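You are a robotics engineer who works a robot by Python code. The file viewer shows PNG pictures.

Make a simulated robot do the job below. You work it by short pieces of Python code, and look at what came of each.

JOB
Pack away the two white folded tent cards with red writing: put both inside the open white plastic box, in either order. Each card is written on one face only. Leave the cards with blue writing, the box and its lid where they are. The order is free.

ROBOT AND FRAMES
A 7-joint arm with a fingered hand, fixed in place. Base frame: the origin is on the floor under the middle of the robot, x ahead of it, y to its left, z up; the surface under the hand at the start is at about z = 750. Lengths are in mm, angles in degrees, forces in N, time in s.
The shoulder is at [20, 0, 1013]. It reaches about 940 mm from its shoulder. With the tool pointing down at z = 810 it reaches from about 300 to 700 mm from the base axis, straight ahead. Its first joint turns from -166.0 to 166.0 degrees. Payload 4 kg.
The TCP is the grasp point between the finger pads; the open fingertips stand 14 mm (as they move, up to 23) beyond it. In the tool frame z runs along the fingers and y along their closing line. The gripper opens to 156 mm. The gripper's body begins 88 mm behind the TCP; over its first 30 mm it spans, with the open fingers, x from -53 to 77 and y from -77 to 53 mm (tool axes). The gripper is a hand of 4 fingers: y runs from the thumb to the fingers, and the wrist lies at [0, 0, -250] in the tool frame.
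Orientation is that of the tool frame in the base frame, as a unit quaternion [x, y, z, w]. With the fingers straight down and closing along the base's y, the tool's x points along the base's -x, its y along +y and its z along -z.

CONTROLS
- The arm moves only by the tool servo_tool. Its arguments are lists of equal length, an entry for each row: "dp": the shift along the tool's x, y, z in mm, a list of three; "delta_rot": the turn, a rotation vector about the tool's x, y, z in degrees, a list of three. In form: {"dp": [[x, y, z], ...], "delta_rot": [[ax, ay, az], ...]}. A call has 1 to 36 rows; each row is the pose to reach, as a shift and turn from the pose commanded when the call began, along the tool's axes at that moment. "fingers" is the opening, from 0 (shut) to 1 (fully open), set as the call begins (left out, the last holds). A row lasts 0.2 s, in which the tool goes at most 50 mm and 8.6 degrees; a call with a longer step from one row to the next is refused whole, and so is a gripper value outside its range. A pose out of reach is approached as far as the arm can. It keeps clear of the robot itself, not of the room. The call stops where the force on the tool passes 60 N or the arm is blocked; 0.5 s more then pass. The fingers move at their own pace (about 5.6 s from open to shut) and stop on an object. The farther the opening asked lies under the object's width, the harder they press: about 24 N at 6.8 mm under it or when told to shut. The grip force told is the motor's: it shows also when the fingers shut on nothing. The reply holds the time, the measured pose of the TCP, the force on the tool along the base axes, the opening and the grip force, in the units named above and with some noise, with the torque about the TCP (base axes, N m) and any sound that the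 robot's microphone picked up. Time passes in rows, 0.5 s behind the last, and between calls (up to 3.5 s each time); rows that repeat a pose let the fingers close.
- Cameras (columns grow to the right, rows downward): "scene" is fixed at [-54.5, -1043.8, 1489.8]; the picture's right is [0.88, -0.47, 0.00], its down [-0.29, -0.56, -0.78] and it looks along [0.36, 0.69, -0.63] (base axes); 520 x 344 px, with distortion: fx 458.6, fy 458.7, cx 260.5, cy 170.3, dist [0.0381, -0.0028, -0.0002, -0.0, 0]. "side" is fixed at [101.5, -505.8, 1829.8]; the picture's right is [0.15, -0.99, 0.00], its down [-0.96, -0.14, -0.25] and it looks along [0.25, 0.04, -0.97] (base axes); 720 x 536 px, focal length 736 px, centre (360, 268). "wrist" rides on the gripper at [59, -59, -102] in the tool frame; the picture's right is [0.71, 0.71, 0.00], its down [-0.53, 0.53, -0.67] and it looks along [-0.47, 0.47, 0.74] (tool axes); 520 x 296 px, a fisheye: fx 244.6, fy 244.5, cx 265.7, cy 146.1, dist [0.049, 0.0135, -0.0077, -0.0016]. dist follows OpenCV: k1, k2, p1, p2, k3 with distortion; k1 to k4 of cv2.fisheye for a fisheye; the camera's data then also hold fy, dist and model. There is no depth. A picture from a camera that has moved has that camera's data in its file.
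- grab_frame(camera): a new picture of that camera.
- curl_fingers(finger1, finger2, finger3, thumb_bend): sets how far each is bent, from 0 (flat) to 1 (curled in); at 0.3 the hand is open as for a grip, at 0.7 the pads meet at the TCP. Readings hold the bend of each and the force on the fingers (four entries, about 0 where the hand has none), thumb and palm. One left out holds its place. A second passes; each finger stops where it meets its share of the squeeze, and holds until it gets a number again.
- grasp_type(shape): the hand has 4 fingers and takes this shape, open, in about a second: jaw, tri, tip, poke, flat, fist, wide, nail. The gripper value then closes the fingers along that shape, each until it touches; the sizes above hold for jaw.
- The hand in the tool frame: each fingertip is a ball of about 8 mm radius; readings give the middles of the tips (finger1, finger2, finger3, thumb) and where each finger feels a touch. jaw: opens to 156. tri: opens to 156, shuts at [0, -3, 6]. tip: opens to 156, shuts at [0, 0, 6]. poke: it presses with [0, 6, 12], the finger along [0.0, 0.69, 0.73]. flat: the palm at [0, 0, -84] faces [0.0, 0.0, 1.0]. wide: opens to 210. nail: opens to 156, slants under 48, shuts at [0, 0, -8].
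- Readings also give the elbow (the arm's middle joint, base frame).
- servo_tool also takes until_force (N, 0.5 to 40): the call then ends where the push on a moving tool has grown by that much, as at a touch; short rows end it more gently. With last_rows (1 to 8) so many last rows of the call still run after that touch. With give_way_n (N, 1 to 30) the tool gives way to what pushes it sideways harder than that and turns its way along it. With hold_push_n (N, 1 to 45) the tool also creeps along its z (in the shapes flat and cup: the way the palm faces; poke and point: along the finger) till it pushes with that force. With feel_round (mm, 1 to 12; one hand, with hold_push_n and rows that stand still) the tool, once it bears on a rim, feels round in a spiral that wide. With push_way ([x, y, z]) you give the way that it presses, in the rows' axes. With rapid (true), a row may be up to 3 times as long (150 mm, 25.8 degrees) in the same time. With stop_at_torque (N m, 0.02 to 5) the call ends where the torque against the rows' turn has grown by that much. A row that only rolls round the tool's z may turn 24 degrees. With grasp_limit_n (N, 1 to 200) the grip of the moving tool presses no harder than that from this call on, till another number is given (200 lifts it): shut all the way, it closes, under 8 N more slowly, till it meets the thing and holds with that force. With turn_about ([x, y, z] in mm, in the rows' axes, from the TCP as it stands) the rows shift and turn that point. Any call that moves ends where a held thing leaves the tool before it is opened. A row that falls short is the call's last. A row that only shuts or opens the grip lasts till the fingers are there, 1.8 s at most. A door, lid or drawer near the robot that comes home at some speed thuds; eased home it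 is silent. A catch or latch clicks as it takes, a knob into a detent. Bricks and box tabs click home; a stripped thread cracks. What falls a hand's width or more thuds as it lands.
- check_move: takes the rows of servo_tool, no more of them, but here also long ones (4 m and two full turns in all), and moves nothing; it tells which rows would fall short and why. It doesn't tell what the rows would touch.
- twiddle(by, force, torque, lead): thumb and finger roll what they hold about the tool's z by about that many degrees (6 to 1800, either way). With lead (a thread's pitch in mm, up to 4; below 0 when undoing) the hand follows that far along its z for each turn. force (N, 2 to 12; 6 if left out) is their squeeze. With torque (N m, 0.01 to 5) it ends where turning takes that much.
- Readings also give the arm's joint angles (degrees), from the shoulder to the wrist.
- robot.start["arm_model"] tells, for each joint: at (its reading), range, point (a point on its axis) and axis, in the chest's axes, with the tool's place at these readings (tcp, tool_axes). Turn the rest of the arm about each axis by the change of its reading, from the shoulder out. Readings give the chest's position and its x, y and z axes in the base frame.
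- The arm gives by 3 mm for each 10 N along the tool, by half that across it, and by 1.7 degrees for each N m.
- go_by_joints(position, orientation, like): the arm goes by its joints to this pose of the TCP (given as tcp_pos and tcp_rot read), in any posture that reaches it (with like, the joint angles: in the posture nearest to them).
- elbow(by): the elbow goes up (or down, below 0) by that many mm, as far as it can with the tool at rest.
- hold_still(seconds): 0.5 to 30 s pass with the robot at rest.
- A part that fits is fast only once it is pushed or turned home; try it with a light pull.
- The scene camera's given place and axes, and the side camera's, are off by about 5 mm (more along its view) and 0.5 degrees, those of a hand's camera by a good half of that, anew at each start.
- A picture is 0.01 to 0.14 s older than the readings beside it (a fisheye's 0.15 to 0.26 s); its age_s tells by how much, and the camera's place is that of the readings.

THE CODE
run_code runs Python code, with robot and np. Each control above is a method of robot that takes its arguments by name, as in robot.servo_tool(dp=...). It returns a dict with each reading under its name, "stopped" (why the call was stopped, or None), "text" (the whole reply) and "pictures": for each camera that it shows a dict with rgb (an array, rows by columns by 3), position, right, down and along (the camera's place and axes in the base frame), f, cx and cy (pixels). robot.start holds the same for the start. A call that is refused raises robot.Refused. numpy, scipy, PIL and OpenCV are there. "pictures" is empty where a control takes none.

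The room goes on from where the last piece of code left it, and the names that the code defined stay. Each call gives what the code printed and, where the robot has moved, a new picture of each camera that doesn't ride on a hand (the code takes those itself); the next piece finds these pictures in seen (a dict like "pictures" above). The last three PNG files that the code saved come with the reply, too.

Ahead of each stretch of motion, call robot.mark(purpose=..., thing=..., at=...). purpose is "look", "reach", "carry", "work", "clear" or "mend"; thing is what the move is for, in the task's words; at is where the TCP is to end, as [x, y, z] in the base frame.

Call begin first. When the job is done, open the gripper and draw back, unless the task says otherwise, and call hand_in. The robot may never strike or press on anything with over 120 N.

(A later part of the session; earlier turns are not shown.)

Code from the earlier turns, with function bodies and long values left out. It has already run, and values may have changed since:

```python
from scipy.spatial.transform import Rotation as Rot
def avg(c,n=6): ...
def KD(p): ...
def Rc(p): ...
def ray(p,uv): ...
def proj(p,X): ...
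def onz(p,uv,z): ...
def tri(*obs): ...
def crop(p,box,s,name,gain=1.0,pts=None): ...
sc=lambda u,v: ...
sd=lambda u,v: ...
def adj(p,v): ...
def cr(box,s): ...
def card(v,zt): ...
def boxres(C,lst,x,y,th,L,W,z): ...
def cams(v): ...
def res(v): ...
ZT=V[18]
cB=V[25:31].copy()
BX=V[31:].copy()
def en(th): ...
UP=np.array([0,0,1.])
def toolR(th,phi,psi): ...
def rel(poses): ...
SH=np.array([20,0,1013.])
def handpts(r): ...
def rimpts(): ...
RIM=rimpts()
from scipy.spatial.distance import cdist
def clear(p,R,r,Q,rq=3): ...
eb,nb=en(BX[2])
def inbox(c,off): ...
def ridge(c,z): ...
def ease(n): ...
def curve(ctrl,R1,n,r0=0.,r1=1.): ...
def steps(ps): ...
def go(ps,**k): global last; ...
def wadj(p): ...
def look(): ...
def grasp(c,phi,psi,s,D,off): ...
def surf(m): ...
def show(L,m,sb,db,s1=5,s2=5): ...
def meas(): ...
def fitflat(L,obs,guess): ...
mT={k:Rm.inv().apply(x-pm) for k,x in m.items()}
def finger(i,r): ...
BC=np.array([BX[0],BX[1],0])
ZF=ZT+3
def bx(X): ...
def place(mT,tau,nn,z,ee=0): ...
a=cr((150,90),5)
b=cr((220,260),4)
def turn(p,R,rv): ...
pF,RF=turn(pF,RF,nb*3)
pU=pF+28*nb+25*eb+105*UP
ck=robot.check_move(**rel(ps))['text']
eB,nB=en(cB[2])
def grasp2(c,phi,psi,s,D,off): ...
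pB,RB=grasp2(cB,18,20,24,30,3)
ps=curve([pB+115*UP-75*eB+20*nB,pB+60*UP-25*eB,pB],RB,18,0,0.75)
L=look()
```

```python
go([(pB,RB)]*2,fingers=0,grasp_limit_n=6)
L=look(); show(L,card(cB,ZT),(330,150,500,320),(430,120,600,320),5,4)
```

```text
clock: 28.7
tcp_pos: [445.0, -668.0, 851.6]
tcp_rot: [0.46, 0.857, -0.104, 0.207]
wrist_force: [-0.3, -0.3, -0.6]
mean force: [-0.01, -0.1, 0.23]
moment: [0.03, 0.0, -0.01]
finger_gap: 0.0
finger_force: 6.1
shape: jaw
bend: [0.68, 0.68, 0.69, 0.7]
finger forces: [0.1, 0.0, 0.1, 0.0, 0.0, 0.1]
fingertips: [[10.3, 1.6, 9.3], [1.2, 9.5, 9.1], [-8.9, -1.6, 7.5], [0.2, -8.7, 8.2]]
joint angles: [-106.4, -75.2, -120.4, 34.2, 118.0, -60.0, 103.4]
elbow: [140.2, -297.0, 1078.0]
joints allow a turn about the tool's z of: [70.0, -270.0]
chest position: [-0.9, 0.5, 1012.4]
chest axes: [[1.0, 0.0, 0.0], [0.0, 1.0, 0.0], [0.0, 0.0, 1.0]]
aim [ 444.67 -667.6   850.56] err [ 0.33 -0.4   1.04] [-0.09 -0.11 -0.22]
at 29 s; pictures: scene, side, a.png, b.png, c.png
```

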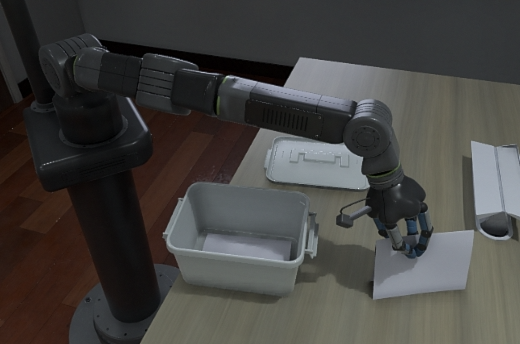

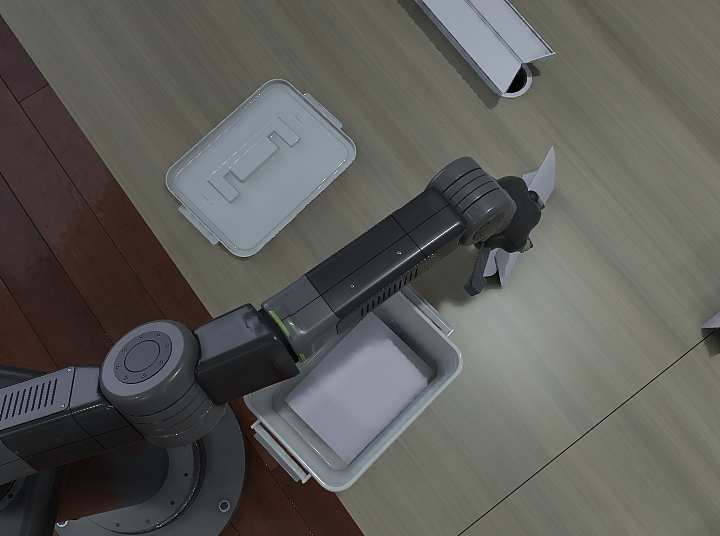

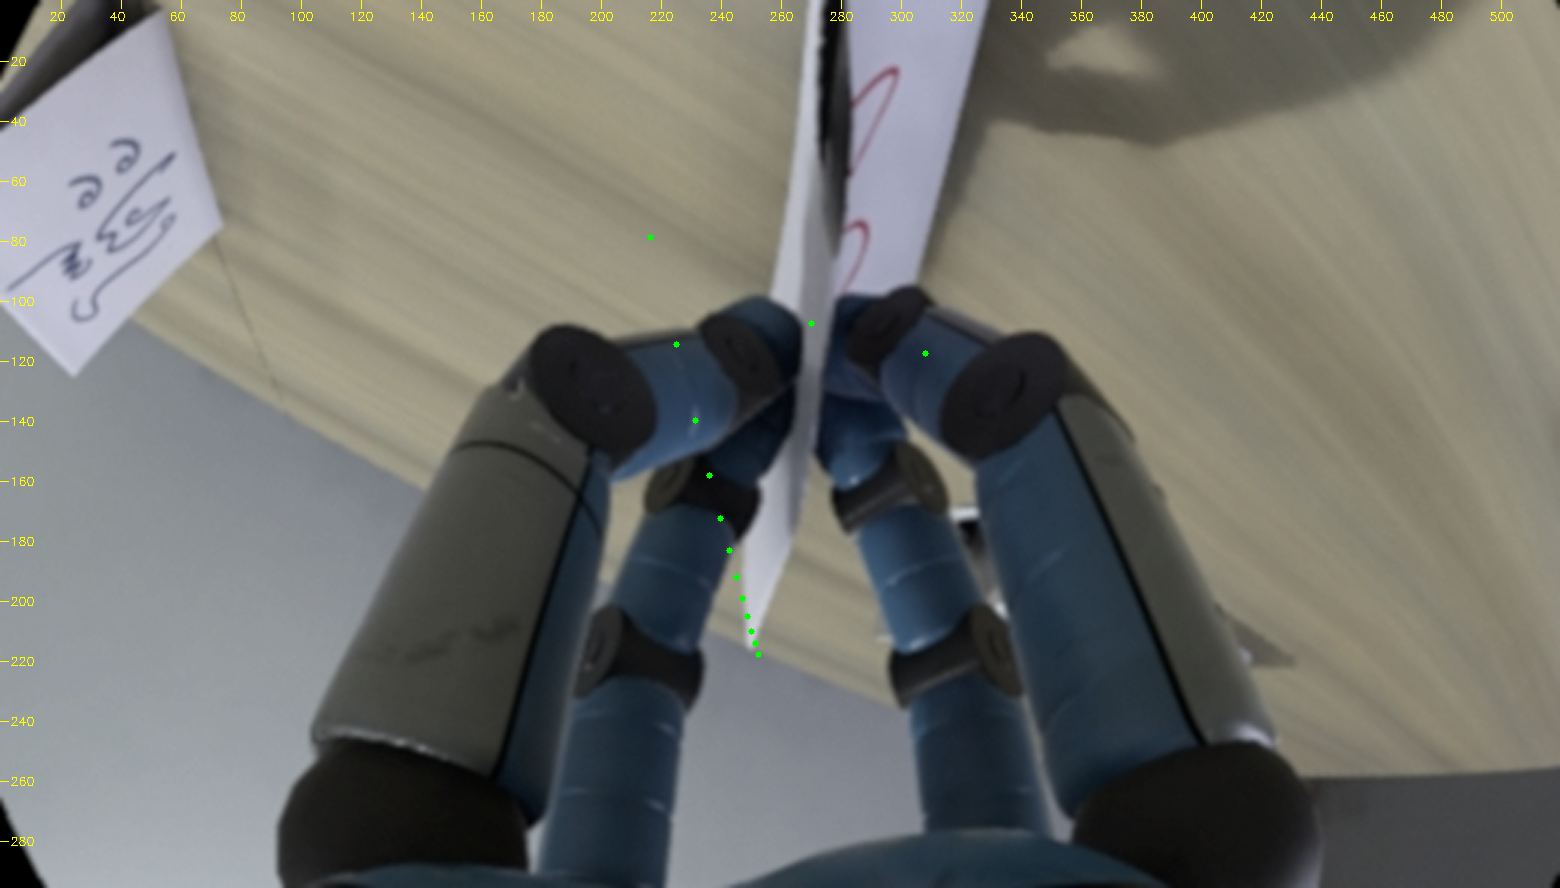

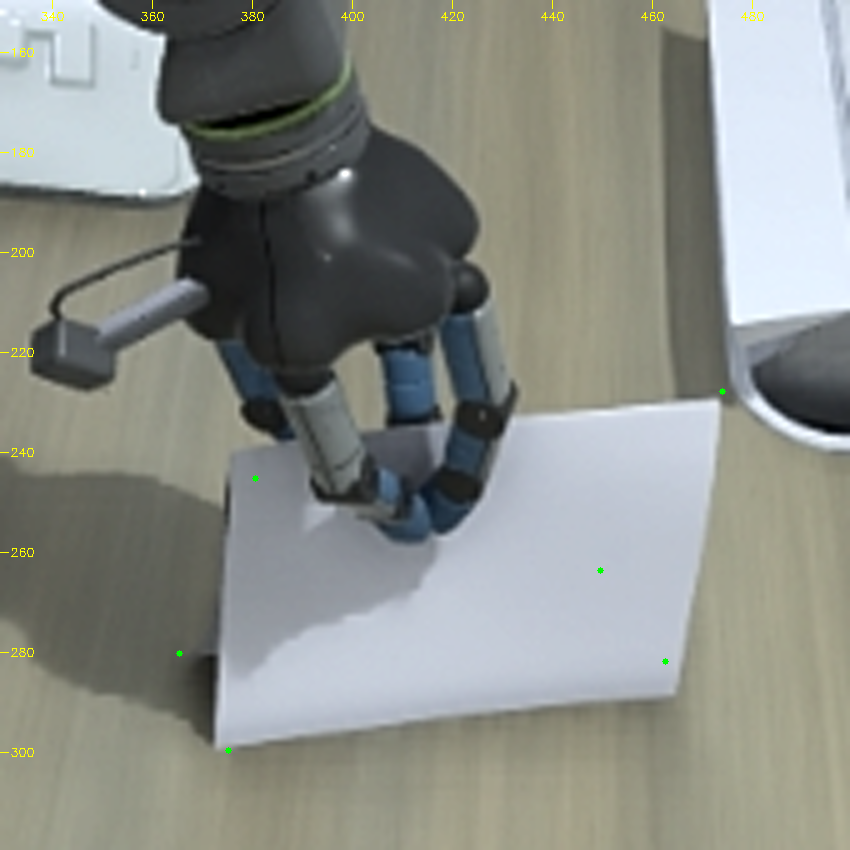

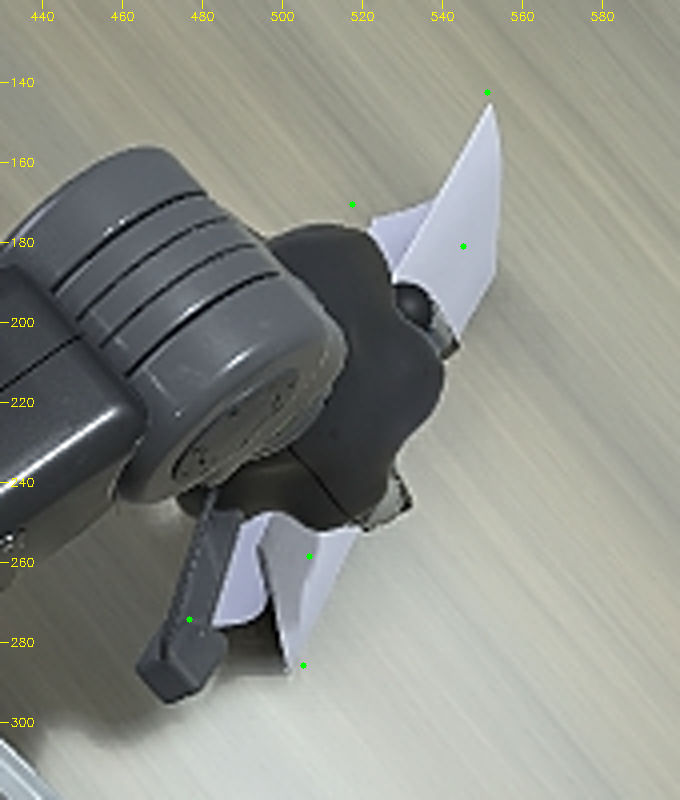

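```python
mTA=dict(mT)
pO,RO=place(mT,22,-50,BX[5]+36,5); pO,RO=turn(pO,RO,nb*3)
ps=curve([pB+[-12,22,110],pB+[-70,70,185],pO+90*eb+35*UP,pO],RO,22,0.15,1)
ck=robot.check_move(**rel(ps))['text']; print(steps(ps),ck); cl=[]
for p,R in ps:
    mm={k:p+R.apply(x) for k,x in mT.items()}; mm['ln'],mm['lf']=mm['bn'],mm['bf']; s_=surf(mm)[::7]
    cl.append(round(cdist(s_,np.vstack([RIM,RIM+28*eb])).min()))
print(cl)
if ck.startswith('every') and min(cl)>25:
    robot.mark(purpose='carry',thing='second tent card with red writing',at=pF.tolist())
    go(ps)
    L=look(); pm,Rm=meas(); g={k:pm+Rm.apply(x) for k,x in mT.items()}
    show(L,g,(150,90,340,300),(220,260,480,500),5,4)
```

```text
(np.float64(31.09893330454471), np.float64(1.2133060715682018)) every row is in reach
fingertips at the last pose, as now bent (base frame): [[166.0, -466.0, 988.0], [175.0, -470.0, 993.0], [169.0, -481.0, 1000.0], [159.0, -477.0, 996.0]]
[110, 108, 104, 100, 92, 83, 72, 62, 59, 61, 64, 68, 67, 64, 59, 53, 49, 43, 41, 41, 44, 43]
clock: 33.7
tcp_pos: [166.3, -468.8, 1000.1]
tcp_rot: [0.517, 0.804, -0.206, 0.21]
wrist_force: [0.2, 0.3, 0.4]
moment: [0.04, -0.02, 0.04]
finger_gap: 0.0
finger_force: 5.9
shape: jaw
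bend: [0.68, 0.68, 0.69, 0.7]
finger forces: [0.1, 0.0, 0.0, 0.1, 0.1, 0.0]
fingertips: [[10.3, 1.6, 9.3], [1.2, 9.5, 9.1], [-8.9, -1.6, 7.5], [0.2, -7.3, 8.4]]
joint angles: [-13.1, -22.9, -72.4, 121.9, 130.6, -39.4, 123.3]
elbow: [-86.8, -59.7, 1317.5]
joints allow a turn about the tool's z of: [70.0, -310.0]
chest position: [-0.9, 0.5, 1012.4]
chest axes: [[1.0, 0.0, 0.0], [0.0, 1.0, 0.0], [0.0, 0.0, 1.0]]
aim [ 166.98 -468.3  1001.06] err [-0.68 -0.5  -0.96] [ 0.04 -0.2   0.25]
at 34 s; pictures: scene, side, a.png, b.png, c.png
```

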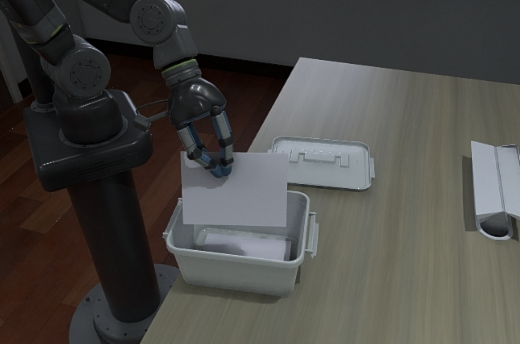

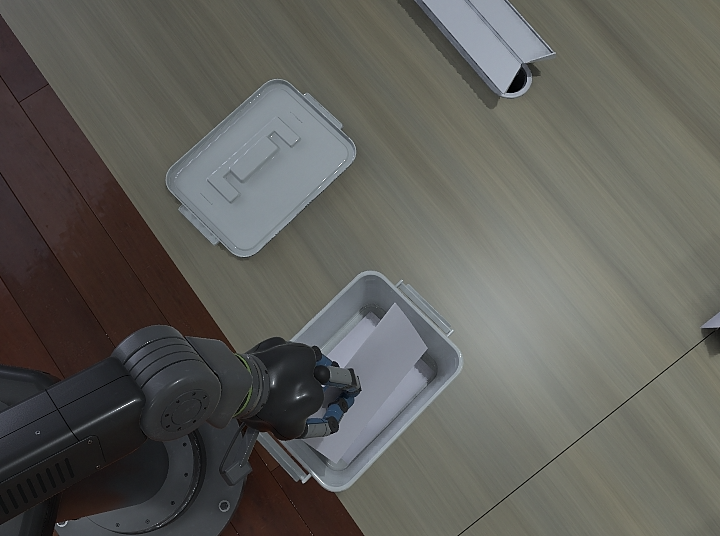

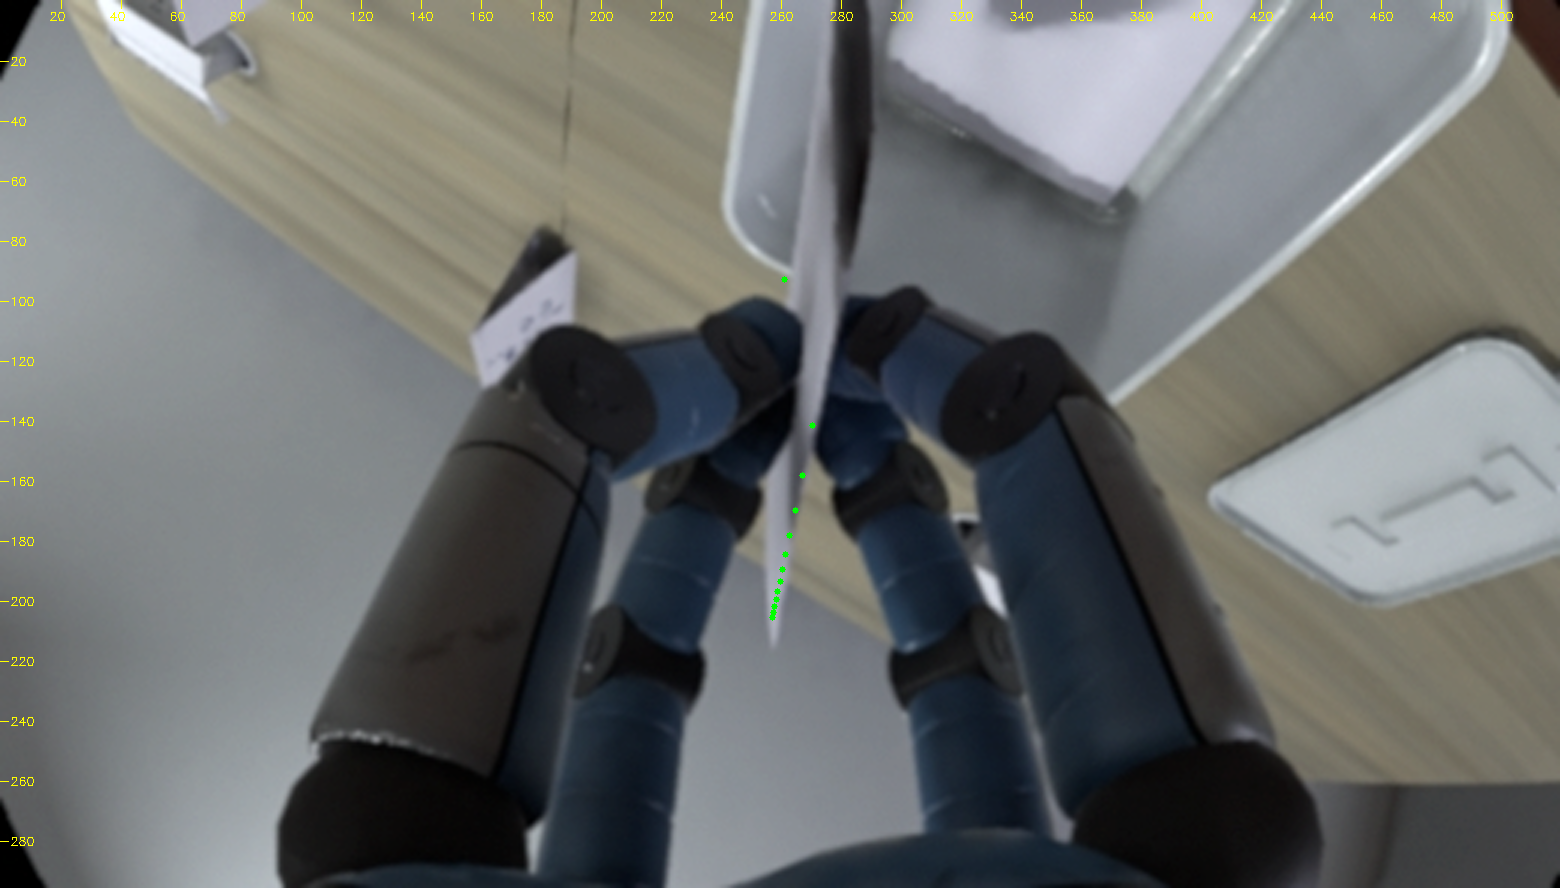

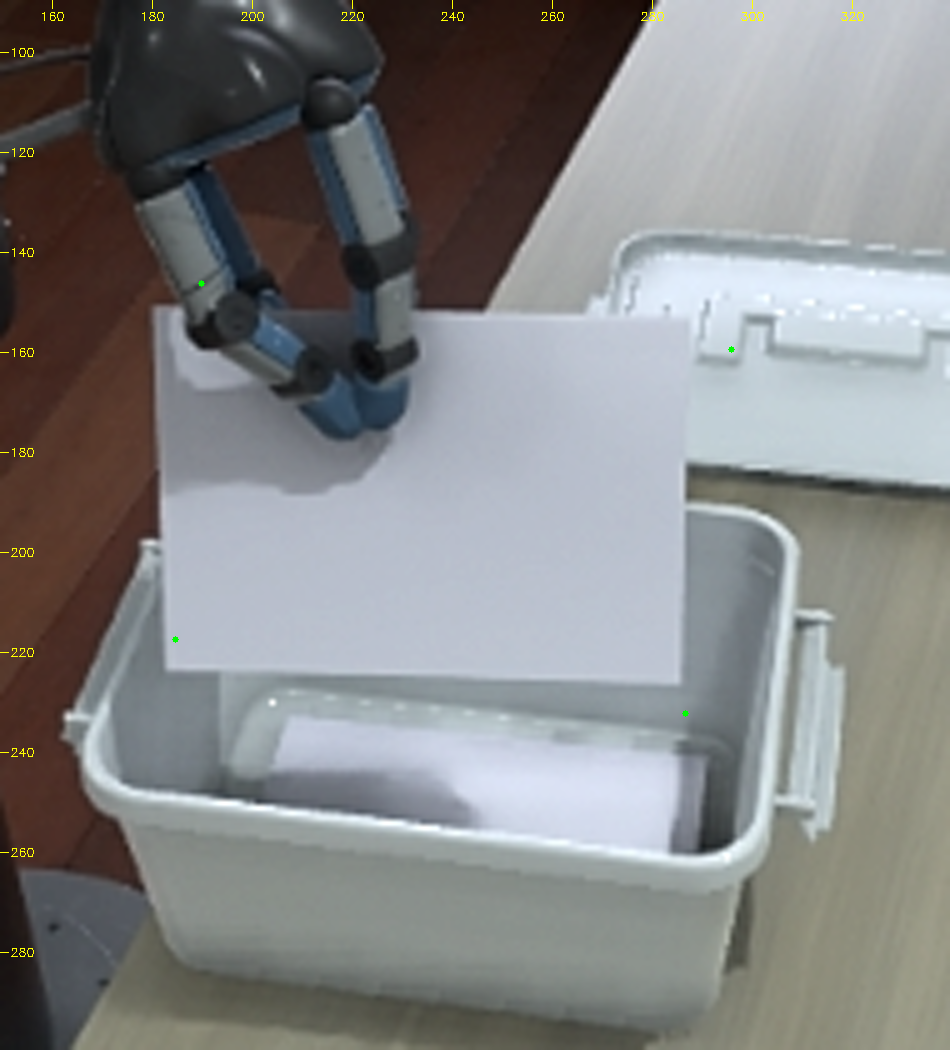

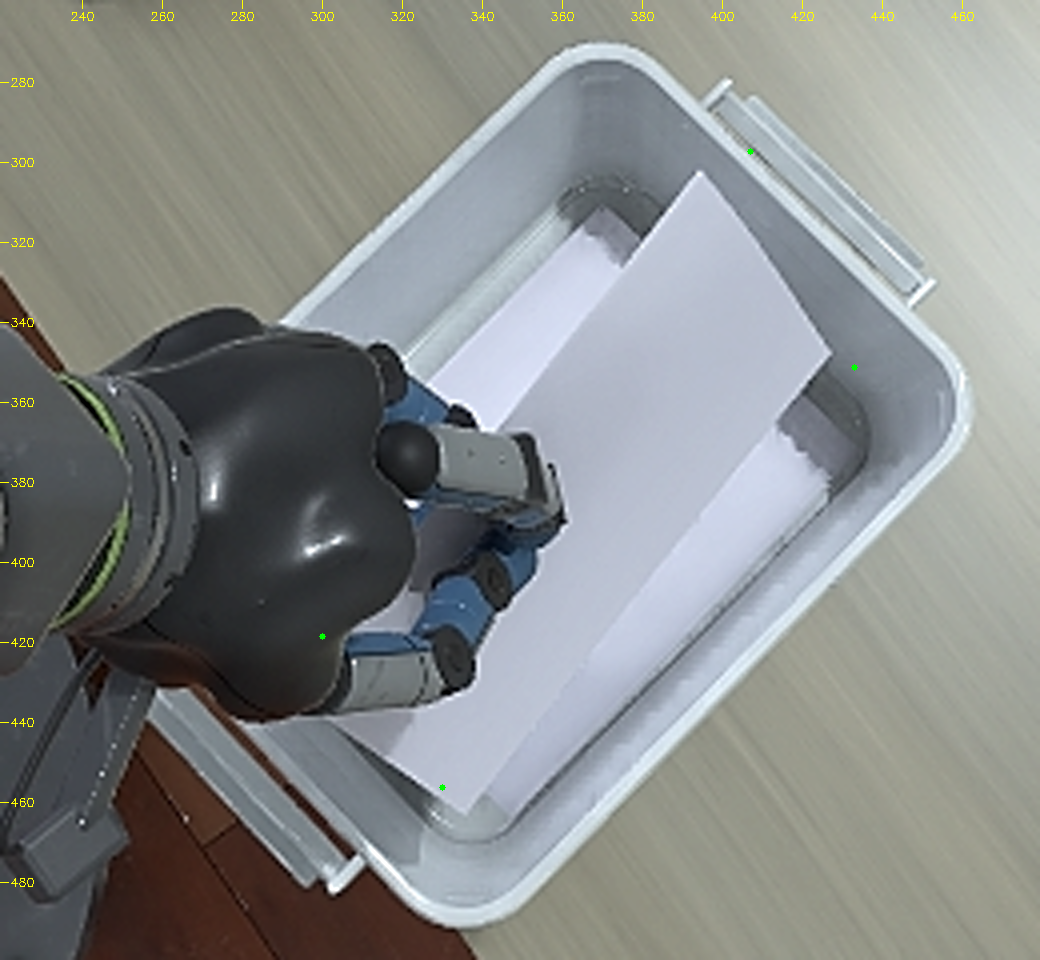

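```python
for k,(u,v_) in {'rf':((690,320),(700,170)),'bn':((167,669),(466,815)),'bf':((682,684),(832,353))}.items():
    X,e_=tri((L['scene'],a(*u)),(L['side'],b(*v_))); print(k,bx(X),e_); mT[k]=Rm.inv().apply(X-pm)
mT['rn']=mT['rf']+mT['bn']-mT['bf']
print('A corner',bx(tri((L['scene'],a(706,755)),(L['side'],b(602,206)))[0]))
pF,RF=place(mT,36,-63,ZF+4,2); pF,RF=turn(pF,RF,eb*9)
ps=curve([pF+[0,0,22]-9*nb,pF],RF,13,0,0.7)
for p,R in ps: print(bx(p),bx(p+R.apply(mT['bn'])),bx(p+R.apply(mT['bf'])),[float(x) for x in clear(p,R,9,RIM).values()])
print(clear(pF,RF,29,RIM),bx(BC+RF.apply([0,0,-1])))
ck=robot.check_move(**rel(ps))['text']; print(steps(ps),ck)
```

```text
rf [  81.35   15.27 1019.36] [0.1, 0.1]
bn [-91.2  -61.48 902.96] [0.2, 0.2]
bf [ 88.83 -42.05 904.42] [0.2, 0.2]
A corner [ 91.21  61.34 757.15]
[-29.07 -11.04 998.37] [-91.36 -60.62 901.58] [ 88.8  -42.42 902.54] [129.1, 168.1, 168.3]
[-28.63 -11.   990.89] [-91.28 -60.52 894.29] [ 89.   -43.56 895.16] [122.8, 160.5, 160.8]
[-27.96 -10.92 979.49] [-91.15 -60.32 883.18] [ 89.3  -45.26 883.91] [113.3, 149.1, 149.4]
[-27.11 -10.76 965.03] [-91.   -60.01 869.1 ] [ 89.64 -47.35 869.67] [101.8, 134.6, 134.9]
[-26.15 -10.49 948.39] [-90.83 -59.54 852.9 ] [ 89.97 -49.66 853.3 ] [89.0, 118.1, 118.3]
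[-25.14 -10.06 930.45] [-90.67 -58.88 835.42] [ 90.27 -52.   835.67] [75.2, 100.4, 100.3]
[-24.13  -9.43 912.07] [-90.53 -58.   817.52] [ 90.51 -54.19 817.64] [61.8, 81.8, 81.9]
[-23.18  -8.56 894.14] [-90.43 -56.87 800.06] [ 90.65 -56.06 800.08] [51.2, 63.4, 64.1]
[-22.35  -7.41 877.54] [-89.82 -55.64 783.57] [ 91.26 -55.64 783.57] [43.8, 47.2, 47.8]
[-21.7   -5.96 863.14] [-89.17 -54.2  769.18] [ 91.91 -54.2  769.18] [37.0, 33.2, 34.0]
[-21.27  -4.25 851.85] [-88.74 -52.49 757.89] [ 92.34 -52.49 757.89] [29.5, 22.4, 23.5]
[-21.09  -2.52 844.57] [-88.56 -50.75 750.6 ] [ 92.52 -50.75 750.6 ] [24.1, 15.4, 16.9]
[-21.07  -1.62 842.03] [-88.54 -49.86 748.06] [ 92.54 -49.86 748.06] [22.1, 12.8, 14.7]
{'fingers': np.float64(13.9), 'body': np.float64(12.8), 'cam': np.float64(14.7)} [-0.38  0.45  0.81]
(np.float64(18.413174198694897), np.float64(1.1068130215126066)) every row is in reach
fingertips at the last pose, as now bent (base frame): [[178.0, -464.0, 829.0], [187.0, -468.0, 833.0], [180.0, -478.0, 842.0], [172.0, -473.0, 837.0]]
at 34 s; pictures: scene, side
```

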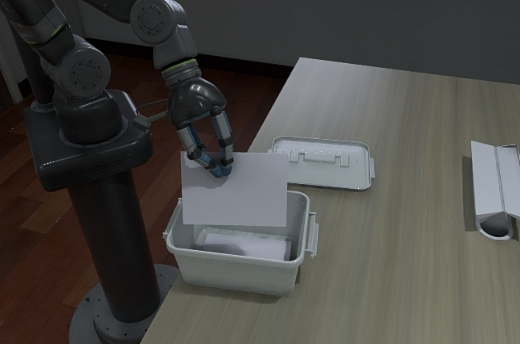

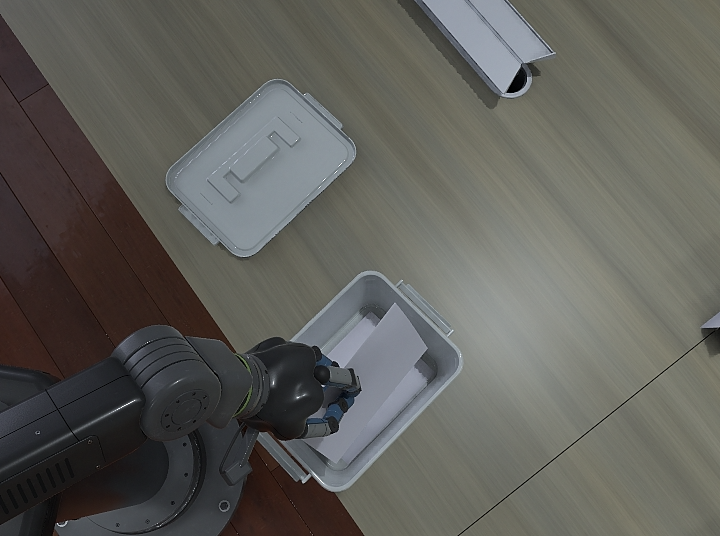

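```python
robot.mark(purpose='carry',thing='second tent card with red writing',at=pF.tolist())
go(ps)
L=look(); pm,Rm=meas(); g={k:pm+Rm.apply(x) for k,x in mT.items()}
show(L,g,(140,110,340,310),(200,260,480,510),5,4)
```

```text
clock: 38.5
tcp_pos: [180.2, -464.6, 842.2]
tcp_rot: [0.551, 0.774, -0.245, 0.196]
wrist_force: [0.6, -0.1, -0.5]
moment: [0.01, 0.01, -0.01]
finger_gap: 0.0
finger_force: 6.5
shape: jaw
bend: [0.68, 0.68, 0.69, 0.7]
finger forces: [0.1, 0.0, 0.0, 0.0, 0.0, 0.0]
fingertips: [[10.3, 1.6, 9.3], [1.2, 9.5, 9.1], [-8.0, -2.3, 7.3], [0.2, -7.3, 8.4]]
joint angles: [20.2, 19.2, -47.0, 131.8, 141.9, -1.4, 137.3]
elbow: [132.4, -70.3, 1313.1]
joints allow a turn about the tool's z of: [50.0, -350.0]
chest position: [-0.9, 0.5, 1012.4]
chest axes: [[1.0, 0.0, 0.0], [0.0, 1.0, 0.0], [0.0, 0.0, 1.0]]
aim [ 179.17 -465.67  842.03] err [1.03 1.07 0.17] [-0.16 -0.15 -0.  ]
at 39 s; pictures: scene, side, a.png, b.png, c.png
```

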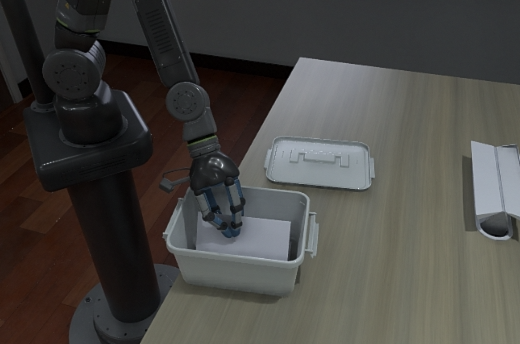

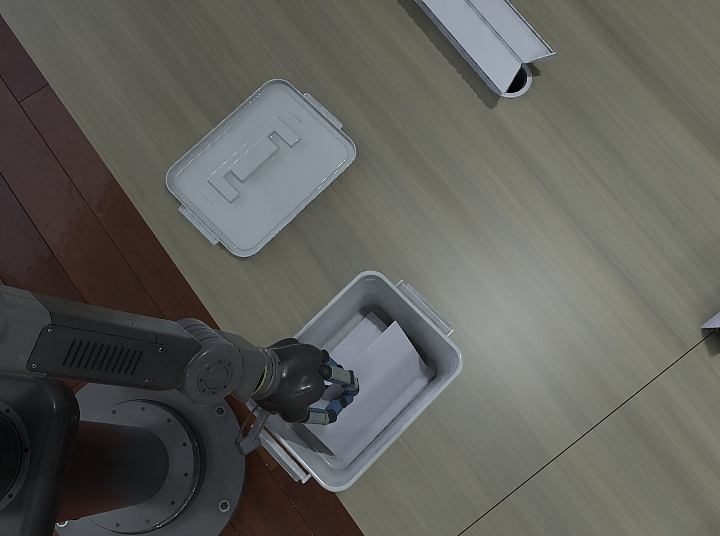

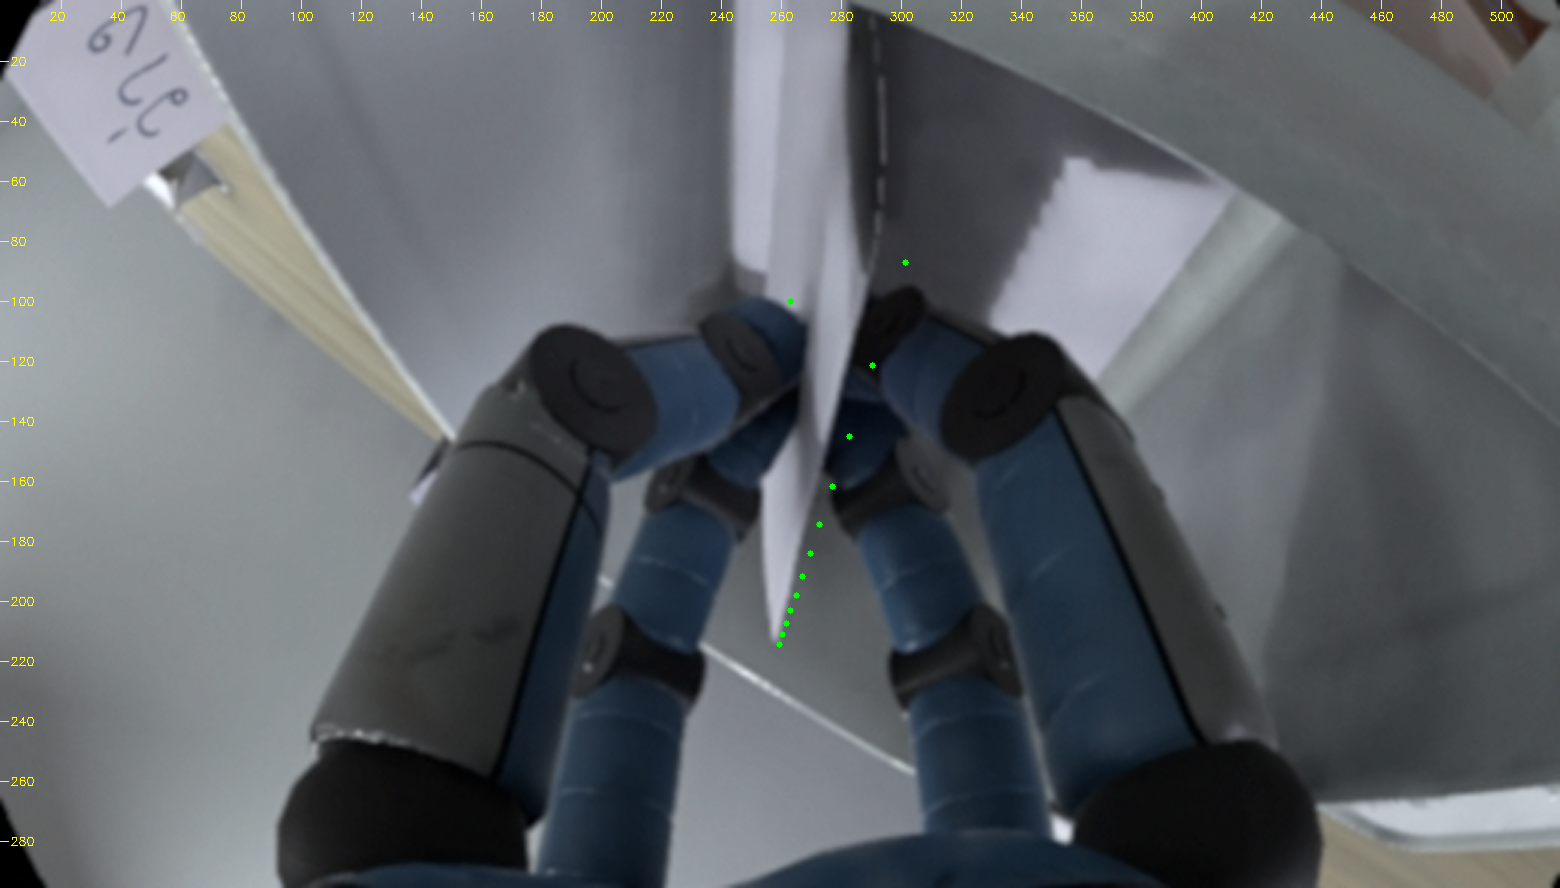

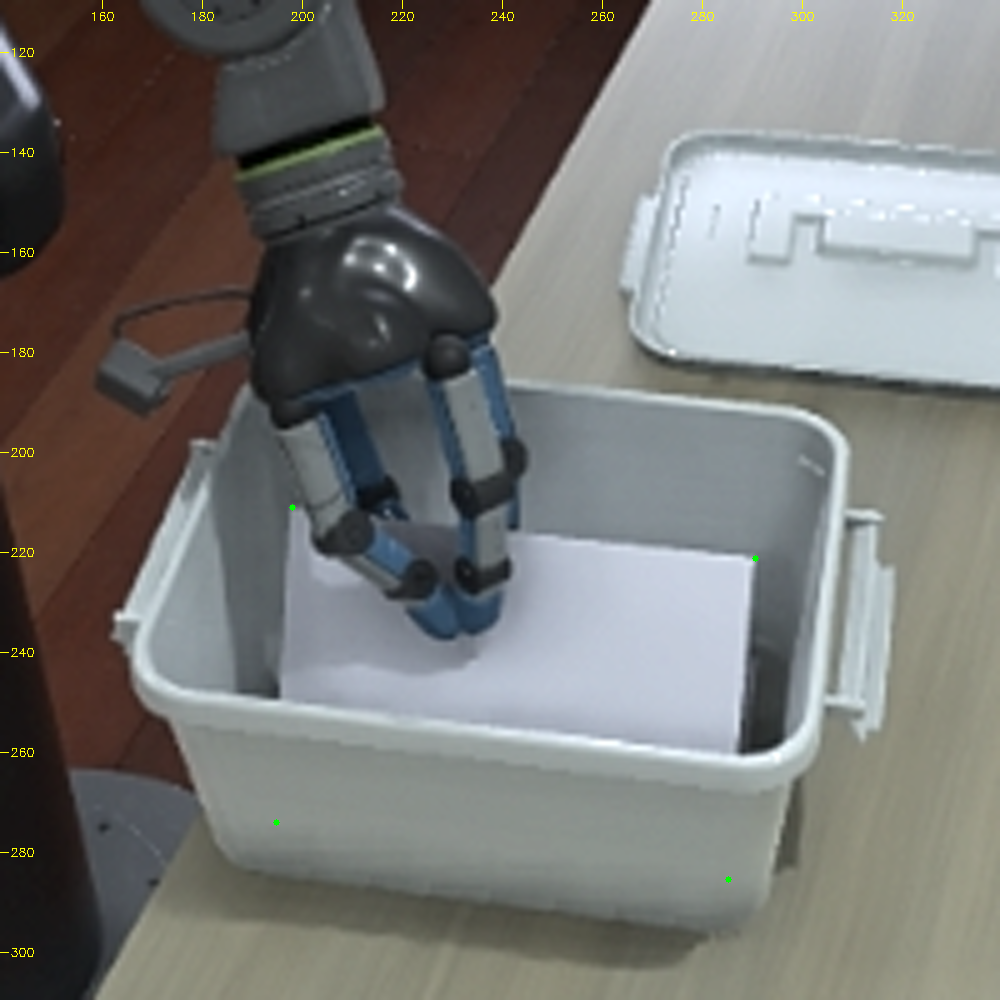

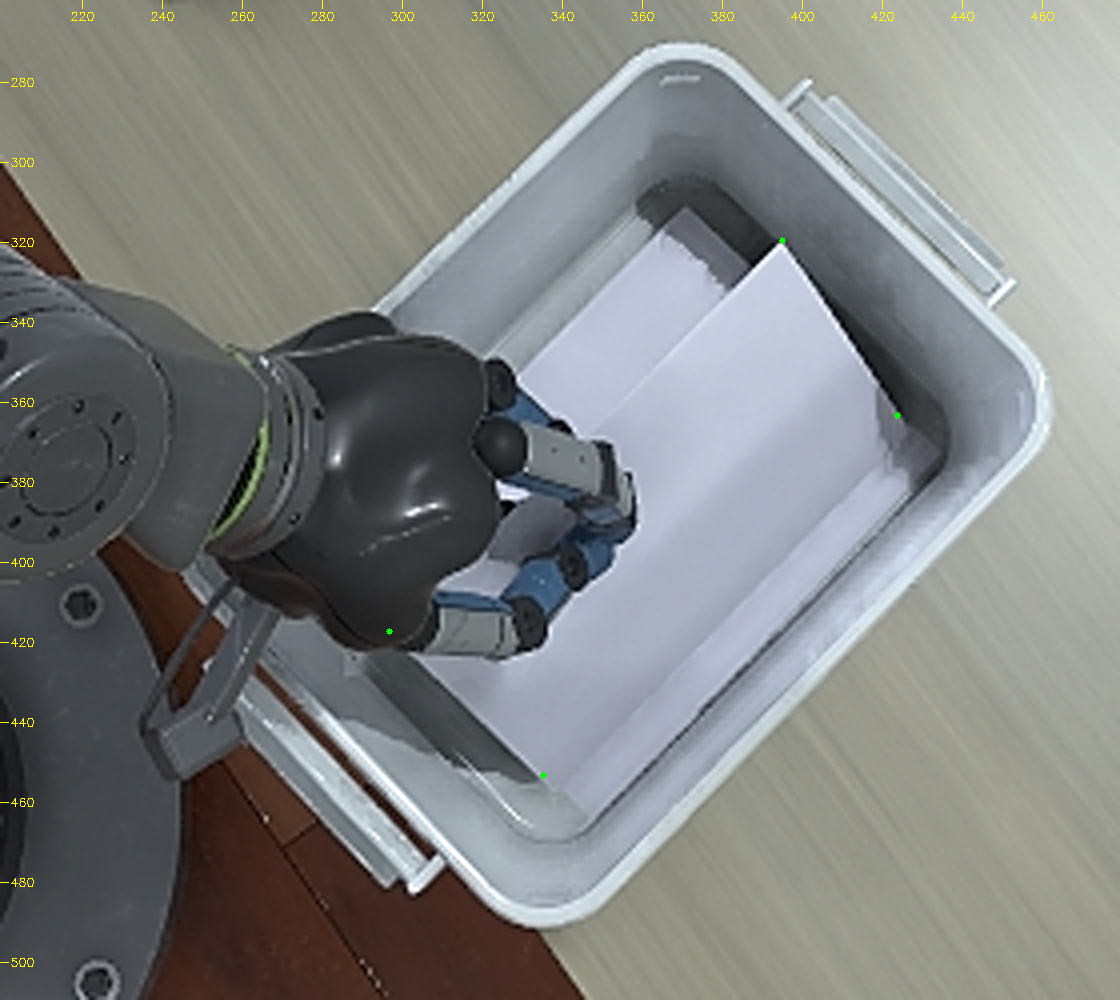

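```python
pU=pF+30*nb+18*eb+100*UP; pE=pU+45*eb-20*nb+110*UP
ps=curve([pF+30*nb+50*UP+2*eb,pU],RF,8)
mc=min(min(clear(p,R,29,RIM).values()) for p,R in ps)
ck=robot.check_move(**rel(ps+[(pE,RF)]))['text']; print(mc,steps(ps),ck)
if ck.startswith('every') and mc>8:
    robot.mark(purpose='clear',thing='second tent card with red writing',at=pE.tolist())
    go([(pF,RF)],fingers=0.27)
    go(ps)
    if not last['stopped']: go(curve([pE],RF,10),fingers=1)
    L=look()
    crop(L['wrist'],(0,0,520,296),3,'a.png',1.6);crop(L['scene'],(140,110,340,310),5,'b.png',1.4);crop(L['side'],(200,260,480,510),4,'c.png',1.4,proj(L['side'],RIM[::12]))
```

```text
11.3 (np.float64(19.742765384245804), np.float64(6.746975349592416e-15)) every row is in reach
fingertips at the last pose, as now bent (base frame): [[234.0, -493.0, 1039.0], [244.0, -498.0, 1043.0], [236.0, -507.0, 1051.0], [228.0, -503.0, 1048.0]]
clock: 39.5
tcp_pos: [180.3, -464.7, 841.9]
tcp_rot: [0.551, 0.774, -0.245, 0.196]
wrist_force: [-0.6, 0.0, 0.4]
mean force: [-0.16, -0.08, -0.21]
moment: [0.03, 0.02, 0.02]
finger_gap: 43.5
finger_force: 0.0
shape: jaw
bend: [0.6, 0.59, 0.59, 0.59]
finger forces: [0.0, 0.0, 0.0, 0.1, 0.0, 0.0]
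fingertips: [[29.1, -0.3, 5.8], [-0.5, 30.4, 5.2], [-28.5, 0.3, 6.3], [-0.3, -29.6, 5.9]]
joint angles: [20.3, 19.3, -47.0, 131.7, 142.0, -1.3, 137.3]
elbow: [132.4, -70.3, 1313.1]
joints allow a turn about the tool's z of: [50.0, -350.0]
chest position: [-0.9, 0.5, 1012.4]
chest axes: [[1.0, 0.0, 0.0], [0.0, 1.0, 0.0], [0.0, 0.0, 1.0]]
aim [ 179.17 -465.67  842.03] err [ 1.13  0.97 -0.13] [-0.16 -0.15 -0.  ]
clock: 41.7
tcp_pos: [209.9, -452.3, 943.4]
tcp_rot: [0.551, 0.774, -0.245, 0.196]
wrist_force: [-0.2, 0.1, 0.7]
moment: [0.02, -0.01, 0.0]
finger_gap: 43.3
finger_force: 0.0
shape: jaw
bend: [0.6, 0.59, 0.59, 0.59]
finger forces: [0.0, 0.0, 0.1, 0.1, 0.0, 0.0]
fingertips: [[29.1, -0.3, 5.8], [0.3, 29.9, 6.9], [-28.5, 0.3, 6.3], [-0.3, -29.6, 5.9]]
joint angles: [10.7, 1.7, -48.8, 126.7, 141.1, -23.8, 133.8]
elbow: [47.9, -35.0, 1341.3]
joints allow a turn about the tool's z of: [40.0, -300.0]
chest position: [-0.9, 0.5, 1012.4]
chest axes: [[1.0, 0.0, 0.0], [0.0, 1.0, 0.0], [0.0, 0.0, 1.0]]
aim [ 211.57 -452.48  942.03] err [-1.67  0.18  1.37] [-0.16 -0.15 -0.  ]
clock: 44.1
tcp_pos: [236.5, -496.0, 1051.2]
tcp_rot: [0.551, 0.774, -0.244, 0.196]
wrist_force: [-0.2, -0.3, -0.1]
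moment: [0.02, -0.02, 0.01]
finger_gap: 155.4
finger_force: 0.0
shape: jaw
bend: [0.3, 0.3, 0.3, 0.3]
finger forces: [0.0, 0.1, 0.0, 0.1, 0.1, 0.0]
fingertips: [[85.5, 0.9, 6.5], [0.2, 85.8, 6.1], [-85.8, -0.4, 6.6], [0.1, -86.0, 6.2]]
joint angles: [12.8, 2.8, -47.7, 107.2, 158.5, -39.6, 113.9]
elbow: [52.5, -38.3, 1339.8]
joints allow a turn about the tool's z of: [60.0, -280.0]
chest position: [-0.9, 0.5, 1012.4]
chest axes: [[1.0, 0.0, 0.0], [0.0, 1.0, 0.0], [0.0, 0.0, 1.0]]
aim [ 235.55 -495.49 1052.03] err [ 0.95 -0.51 -0.83] [-0.07 -0.21  0.02]
at 44 s; pictures: scene, side, a.png, b.png, c.png
```

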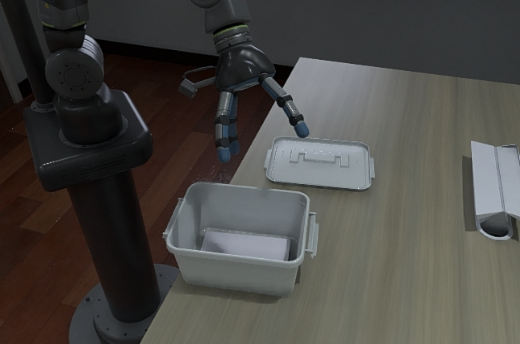

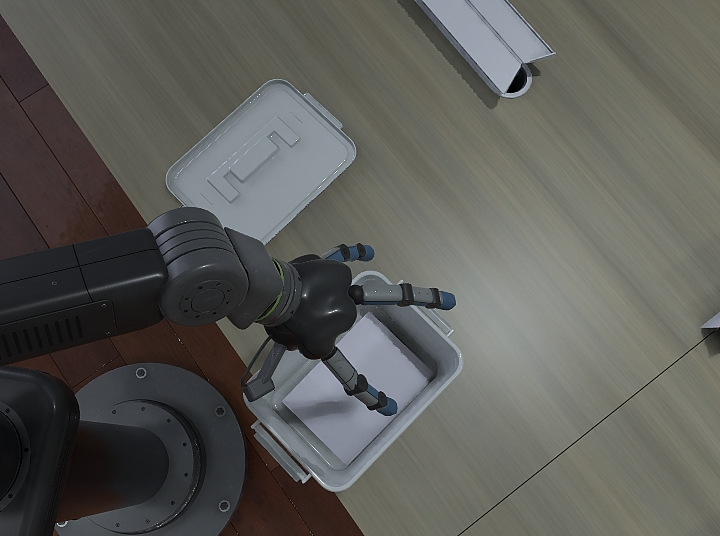

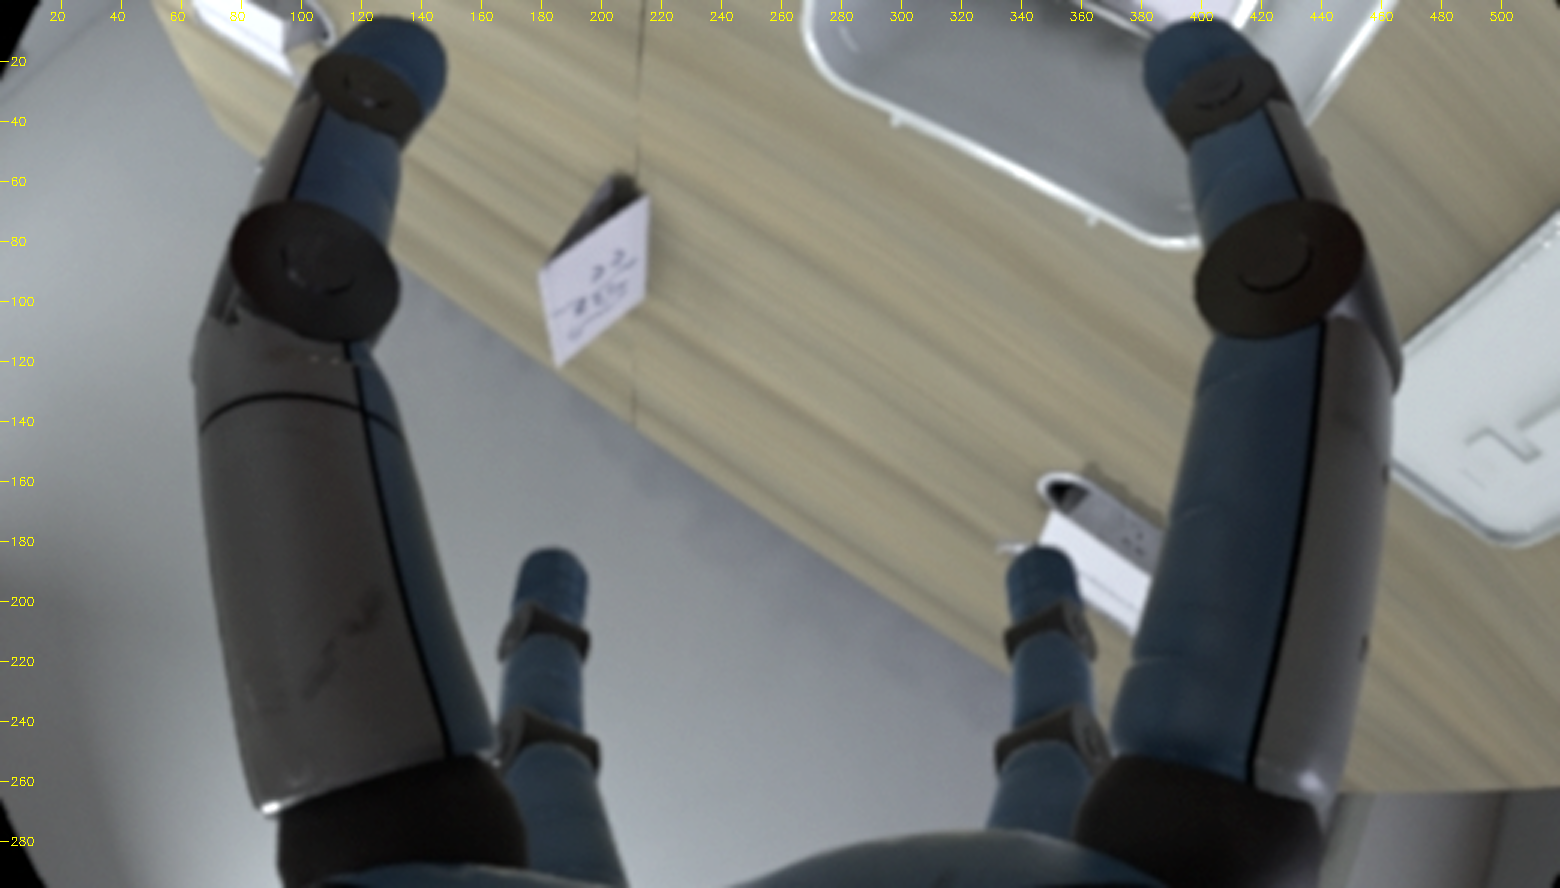

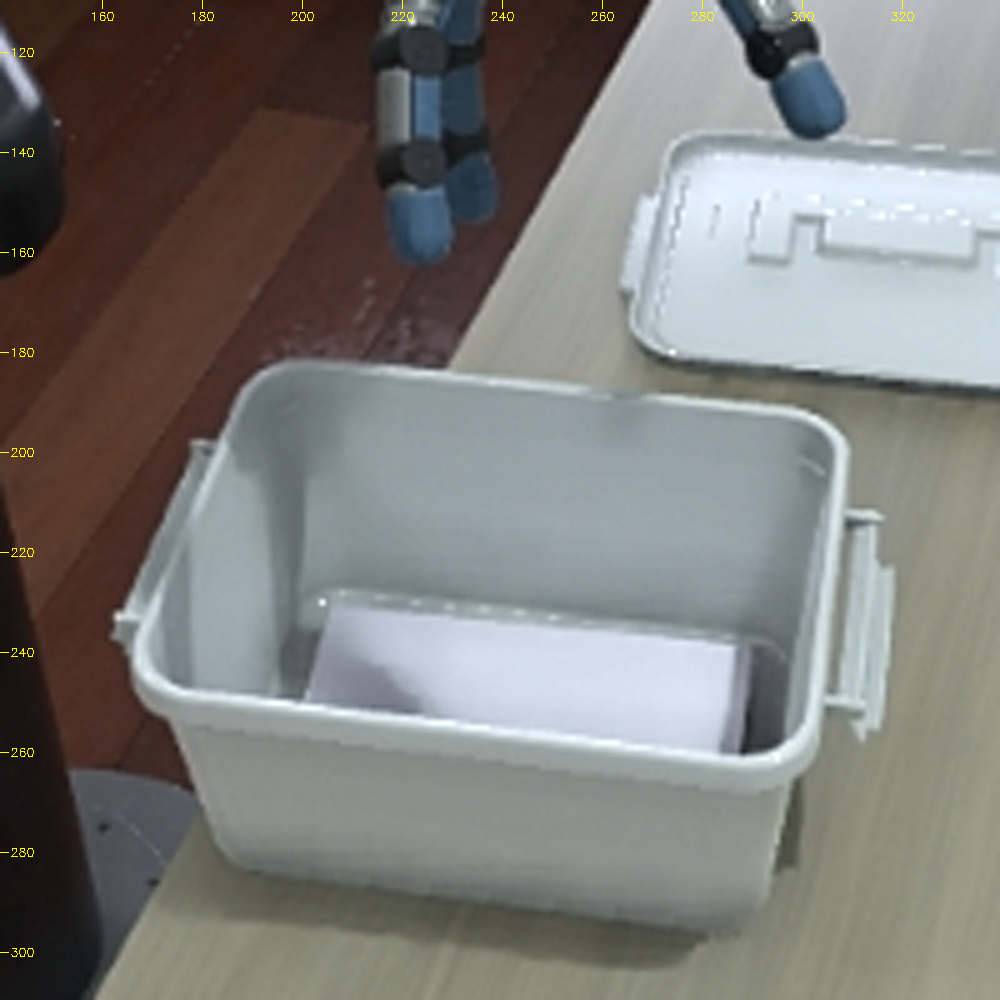

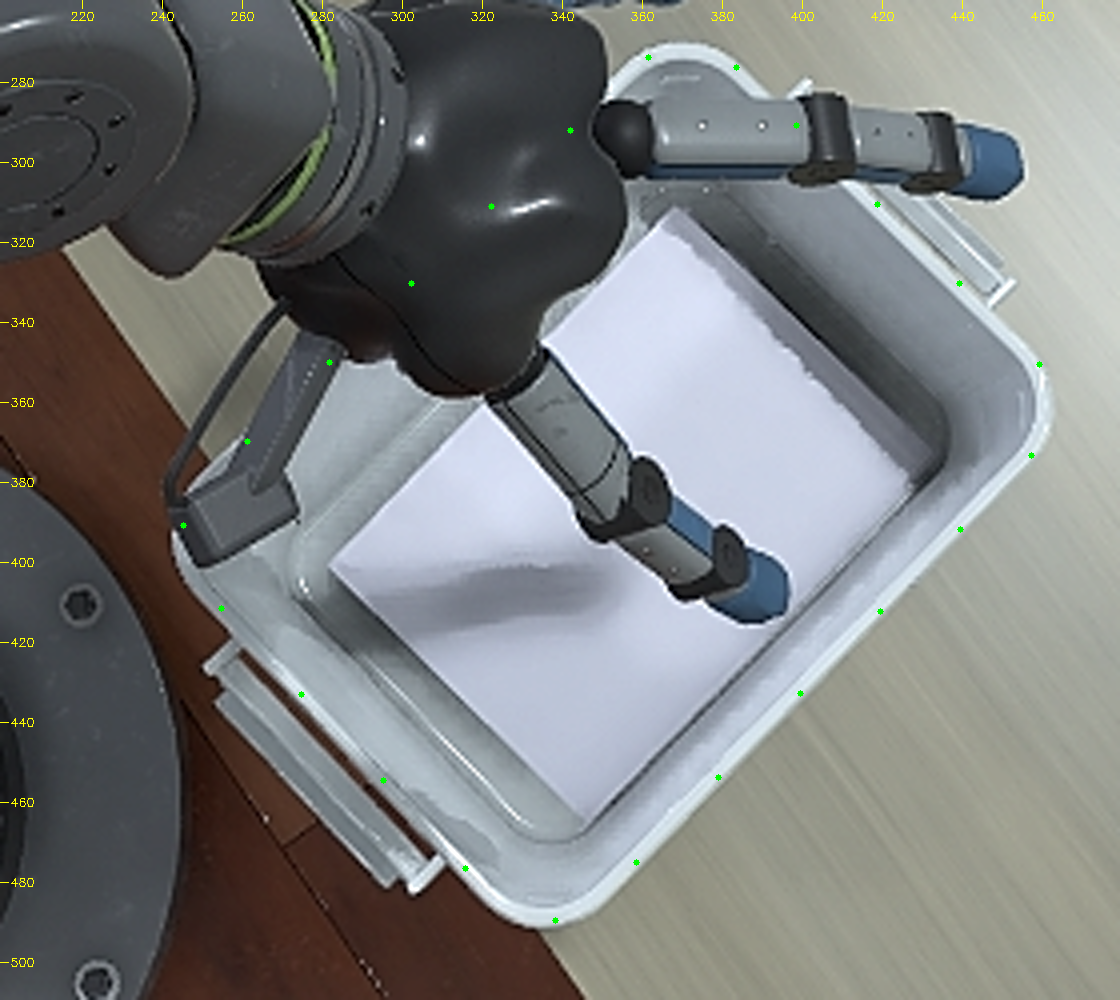

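Request:
hand_in()

```text
Handed in.
```

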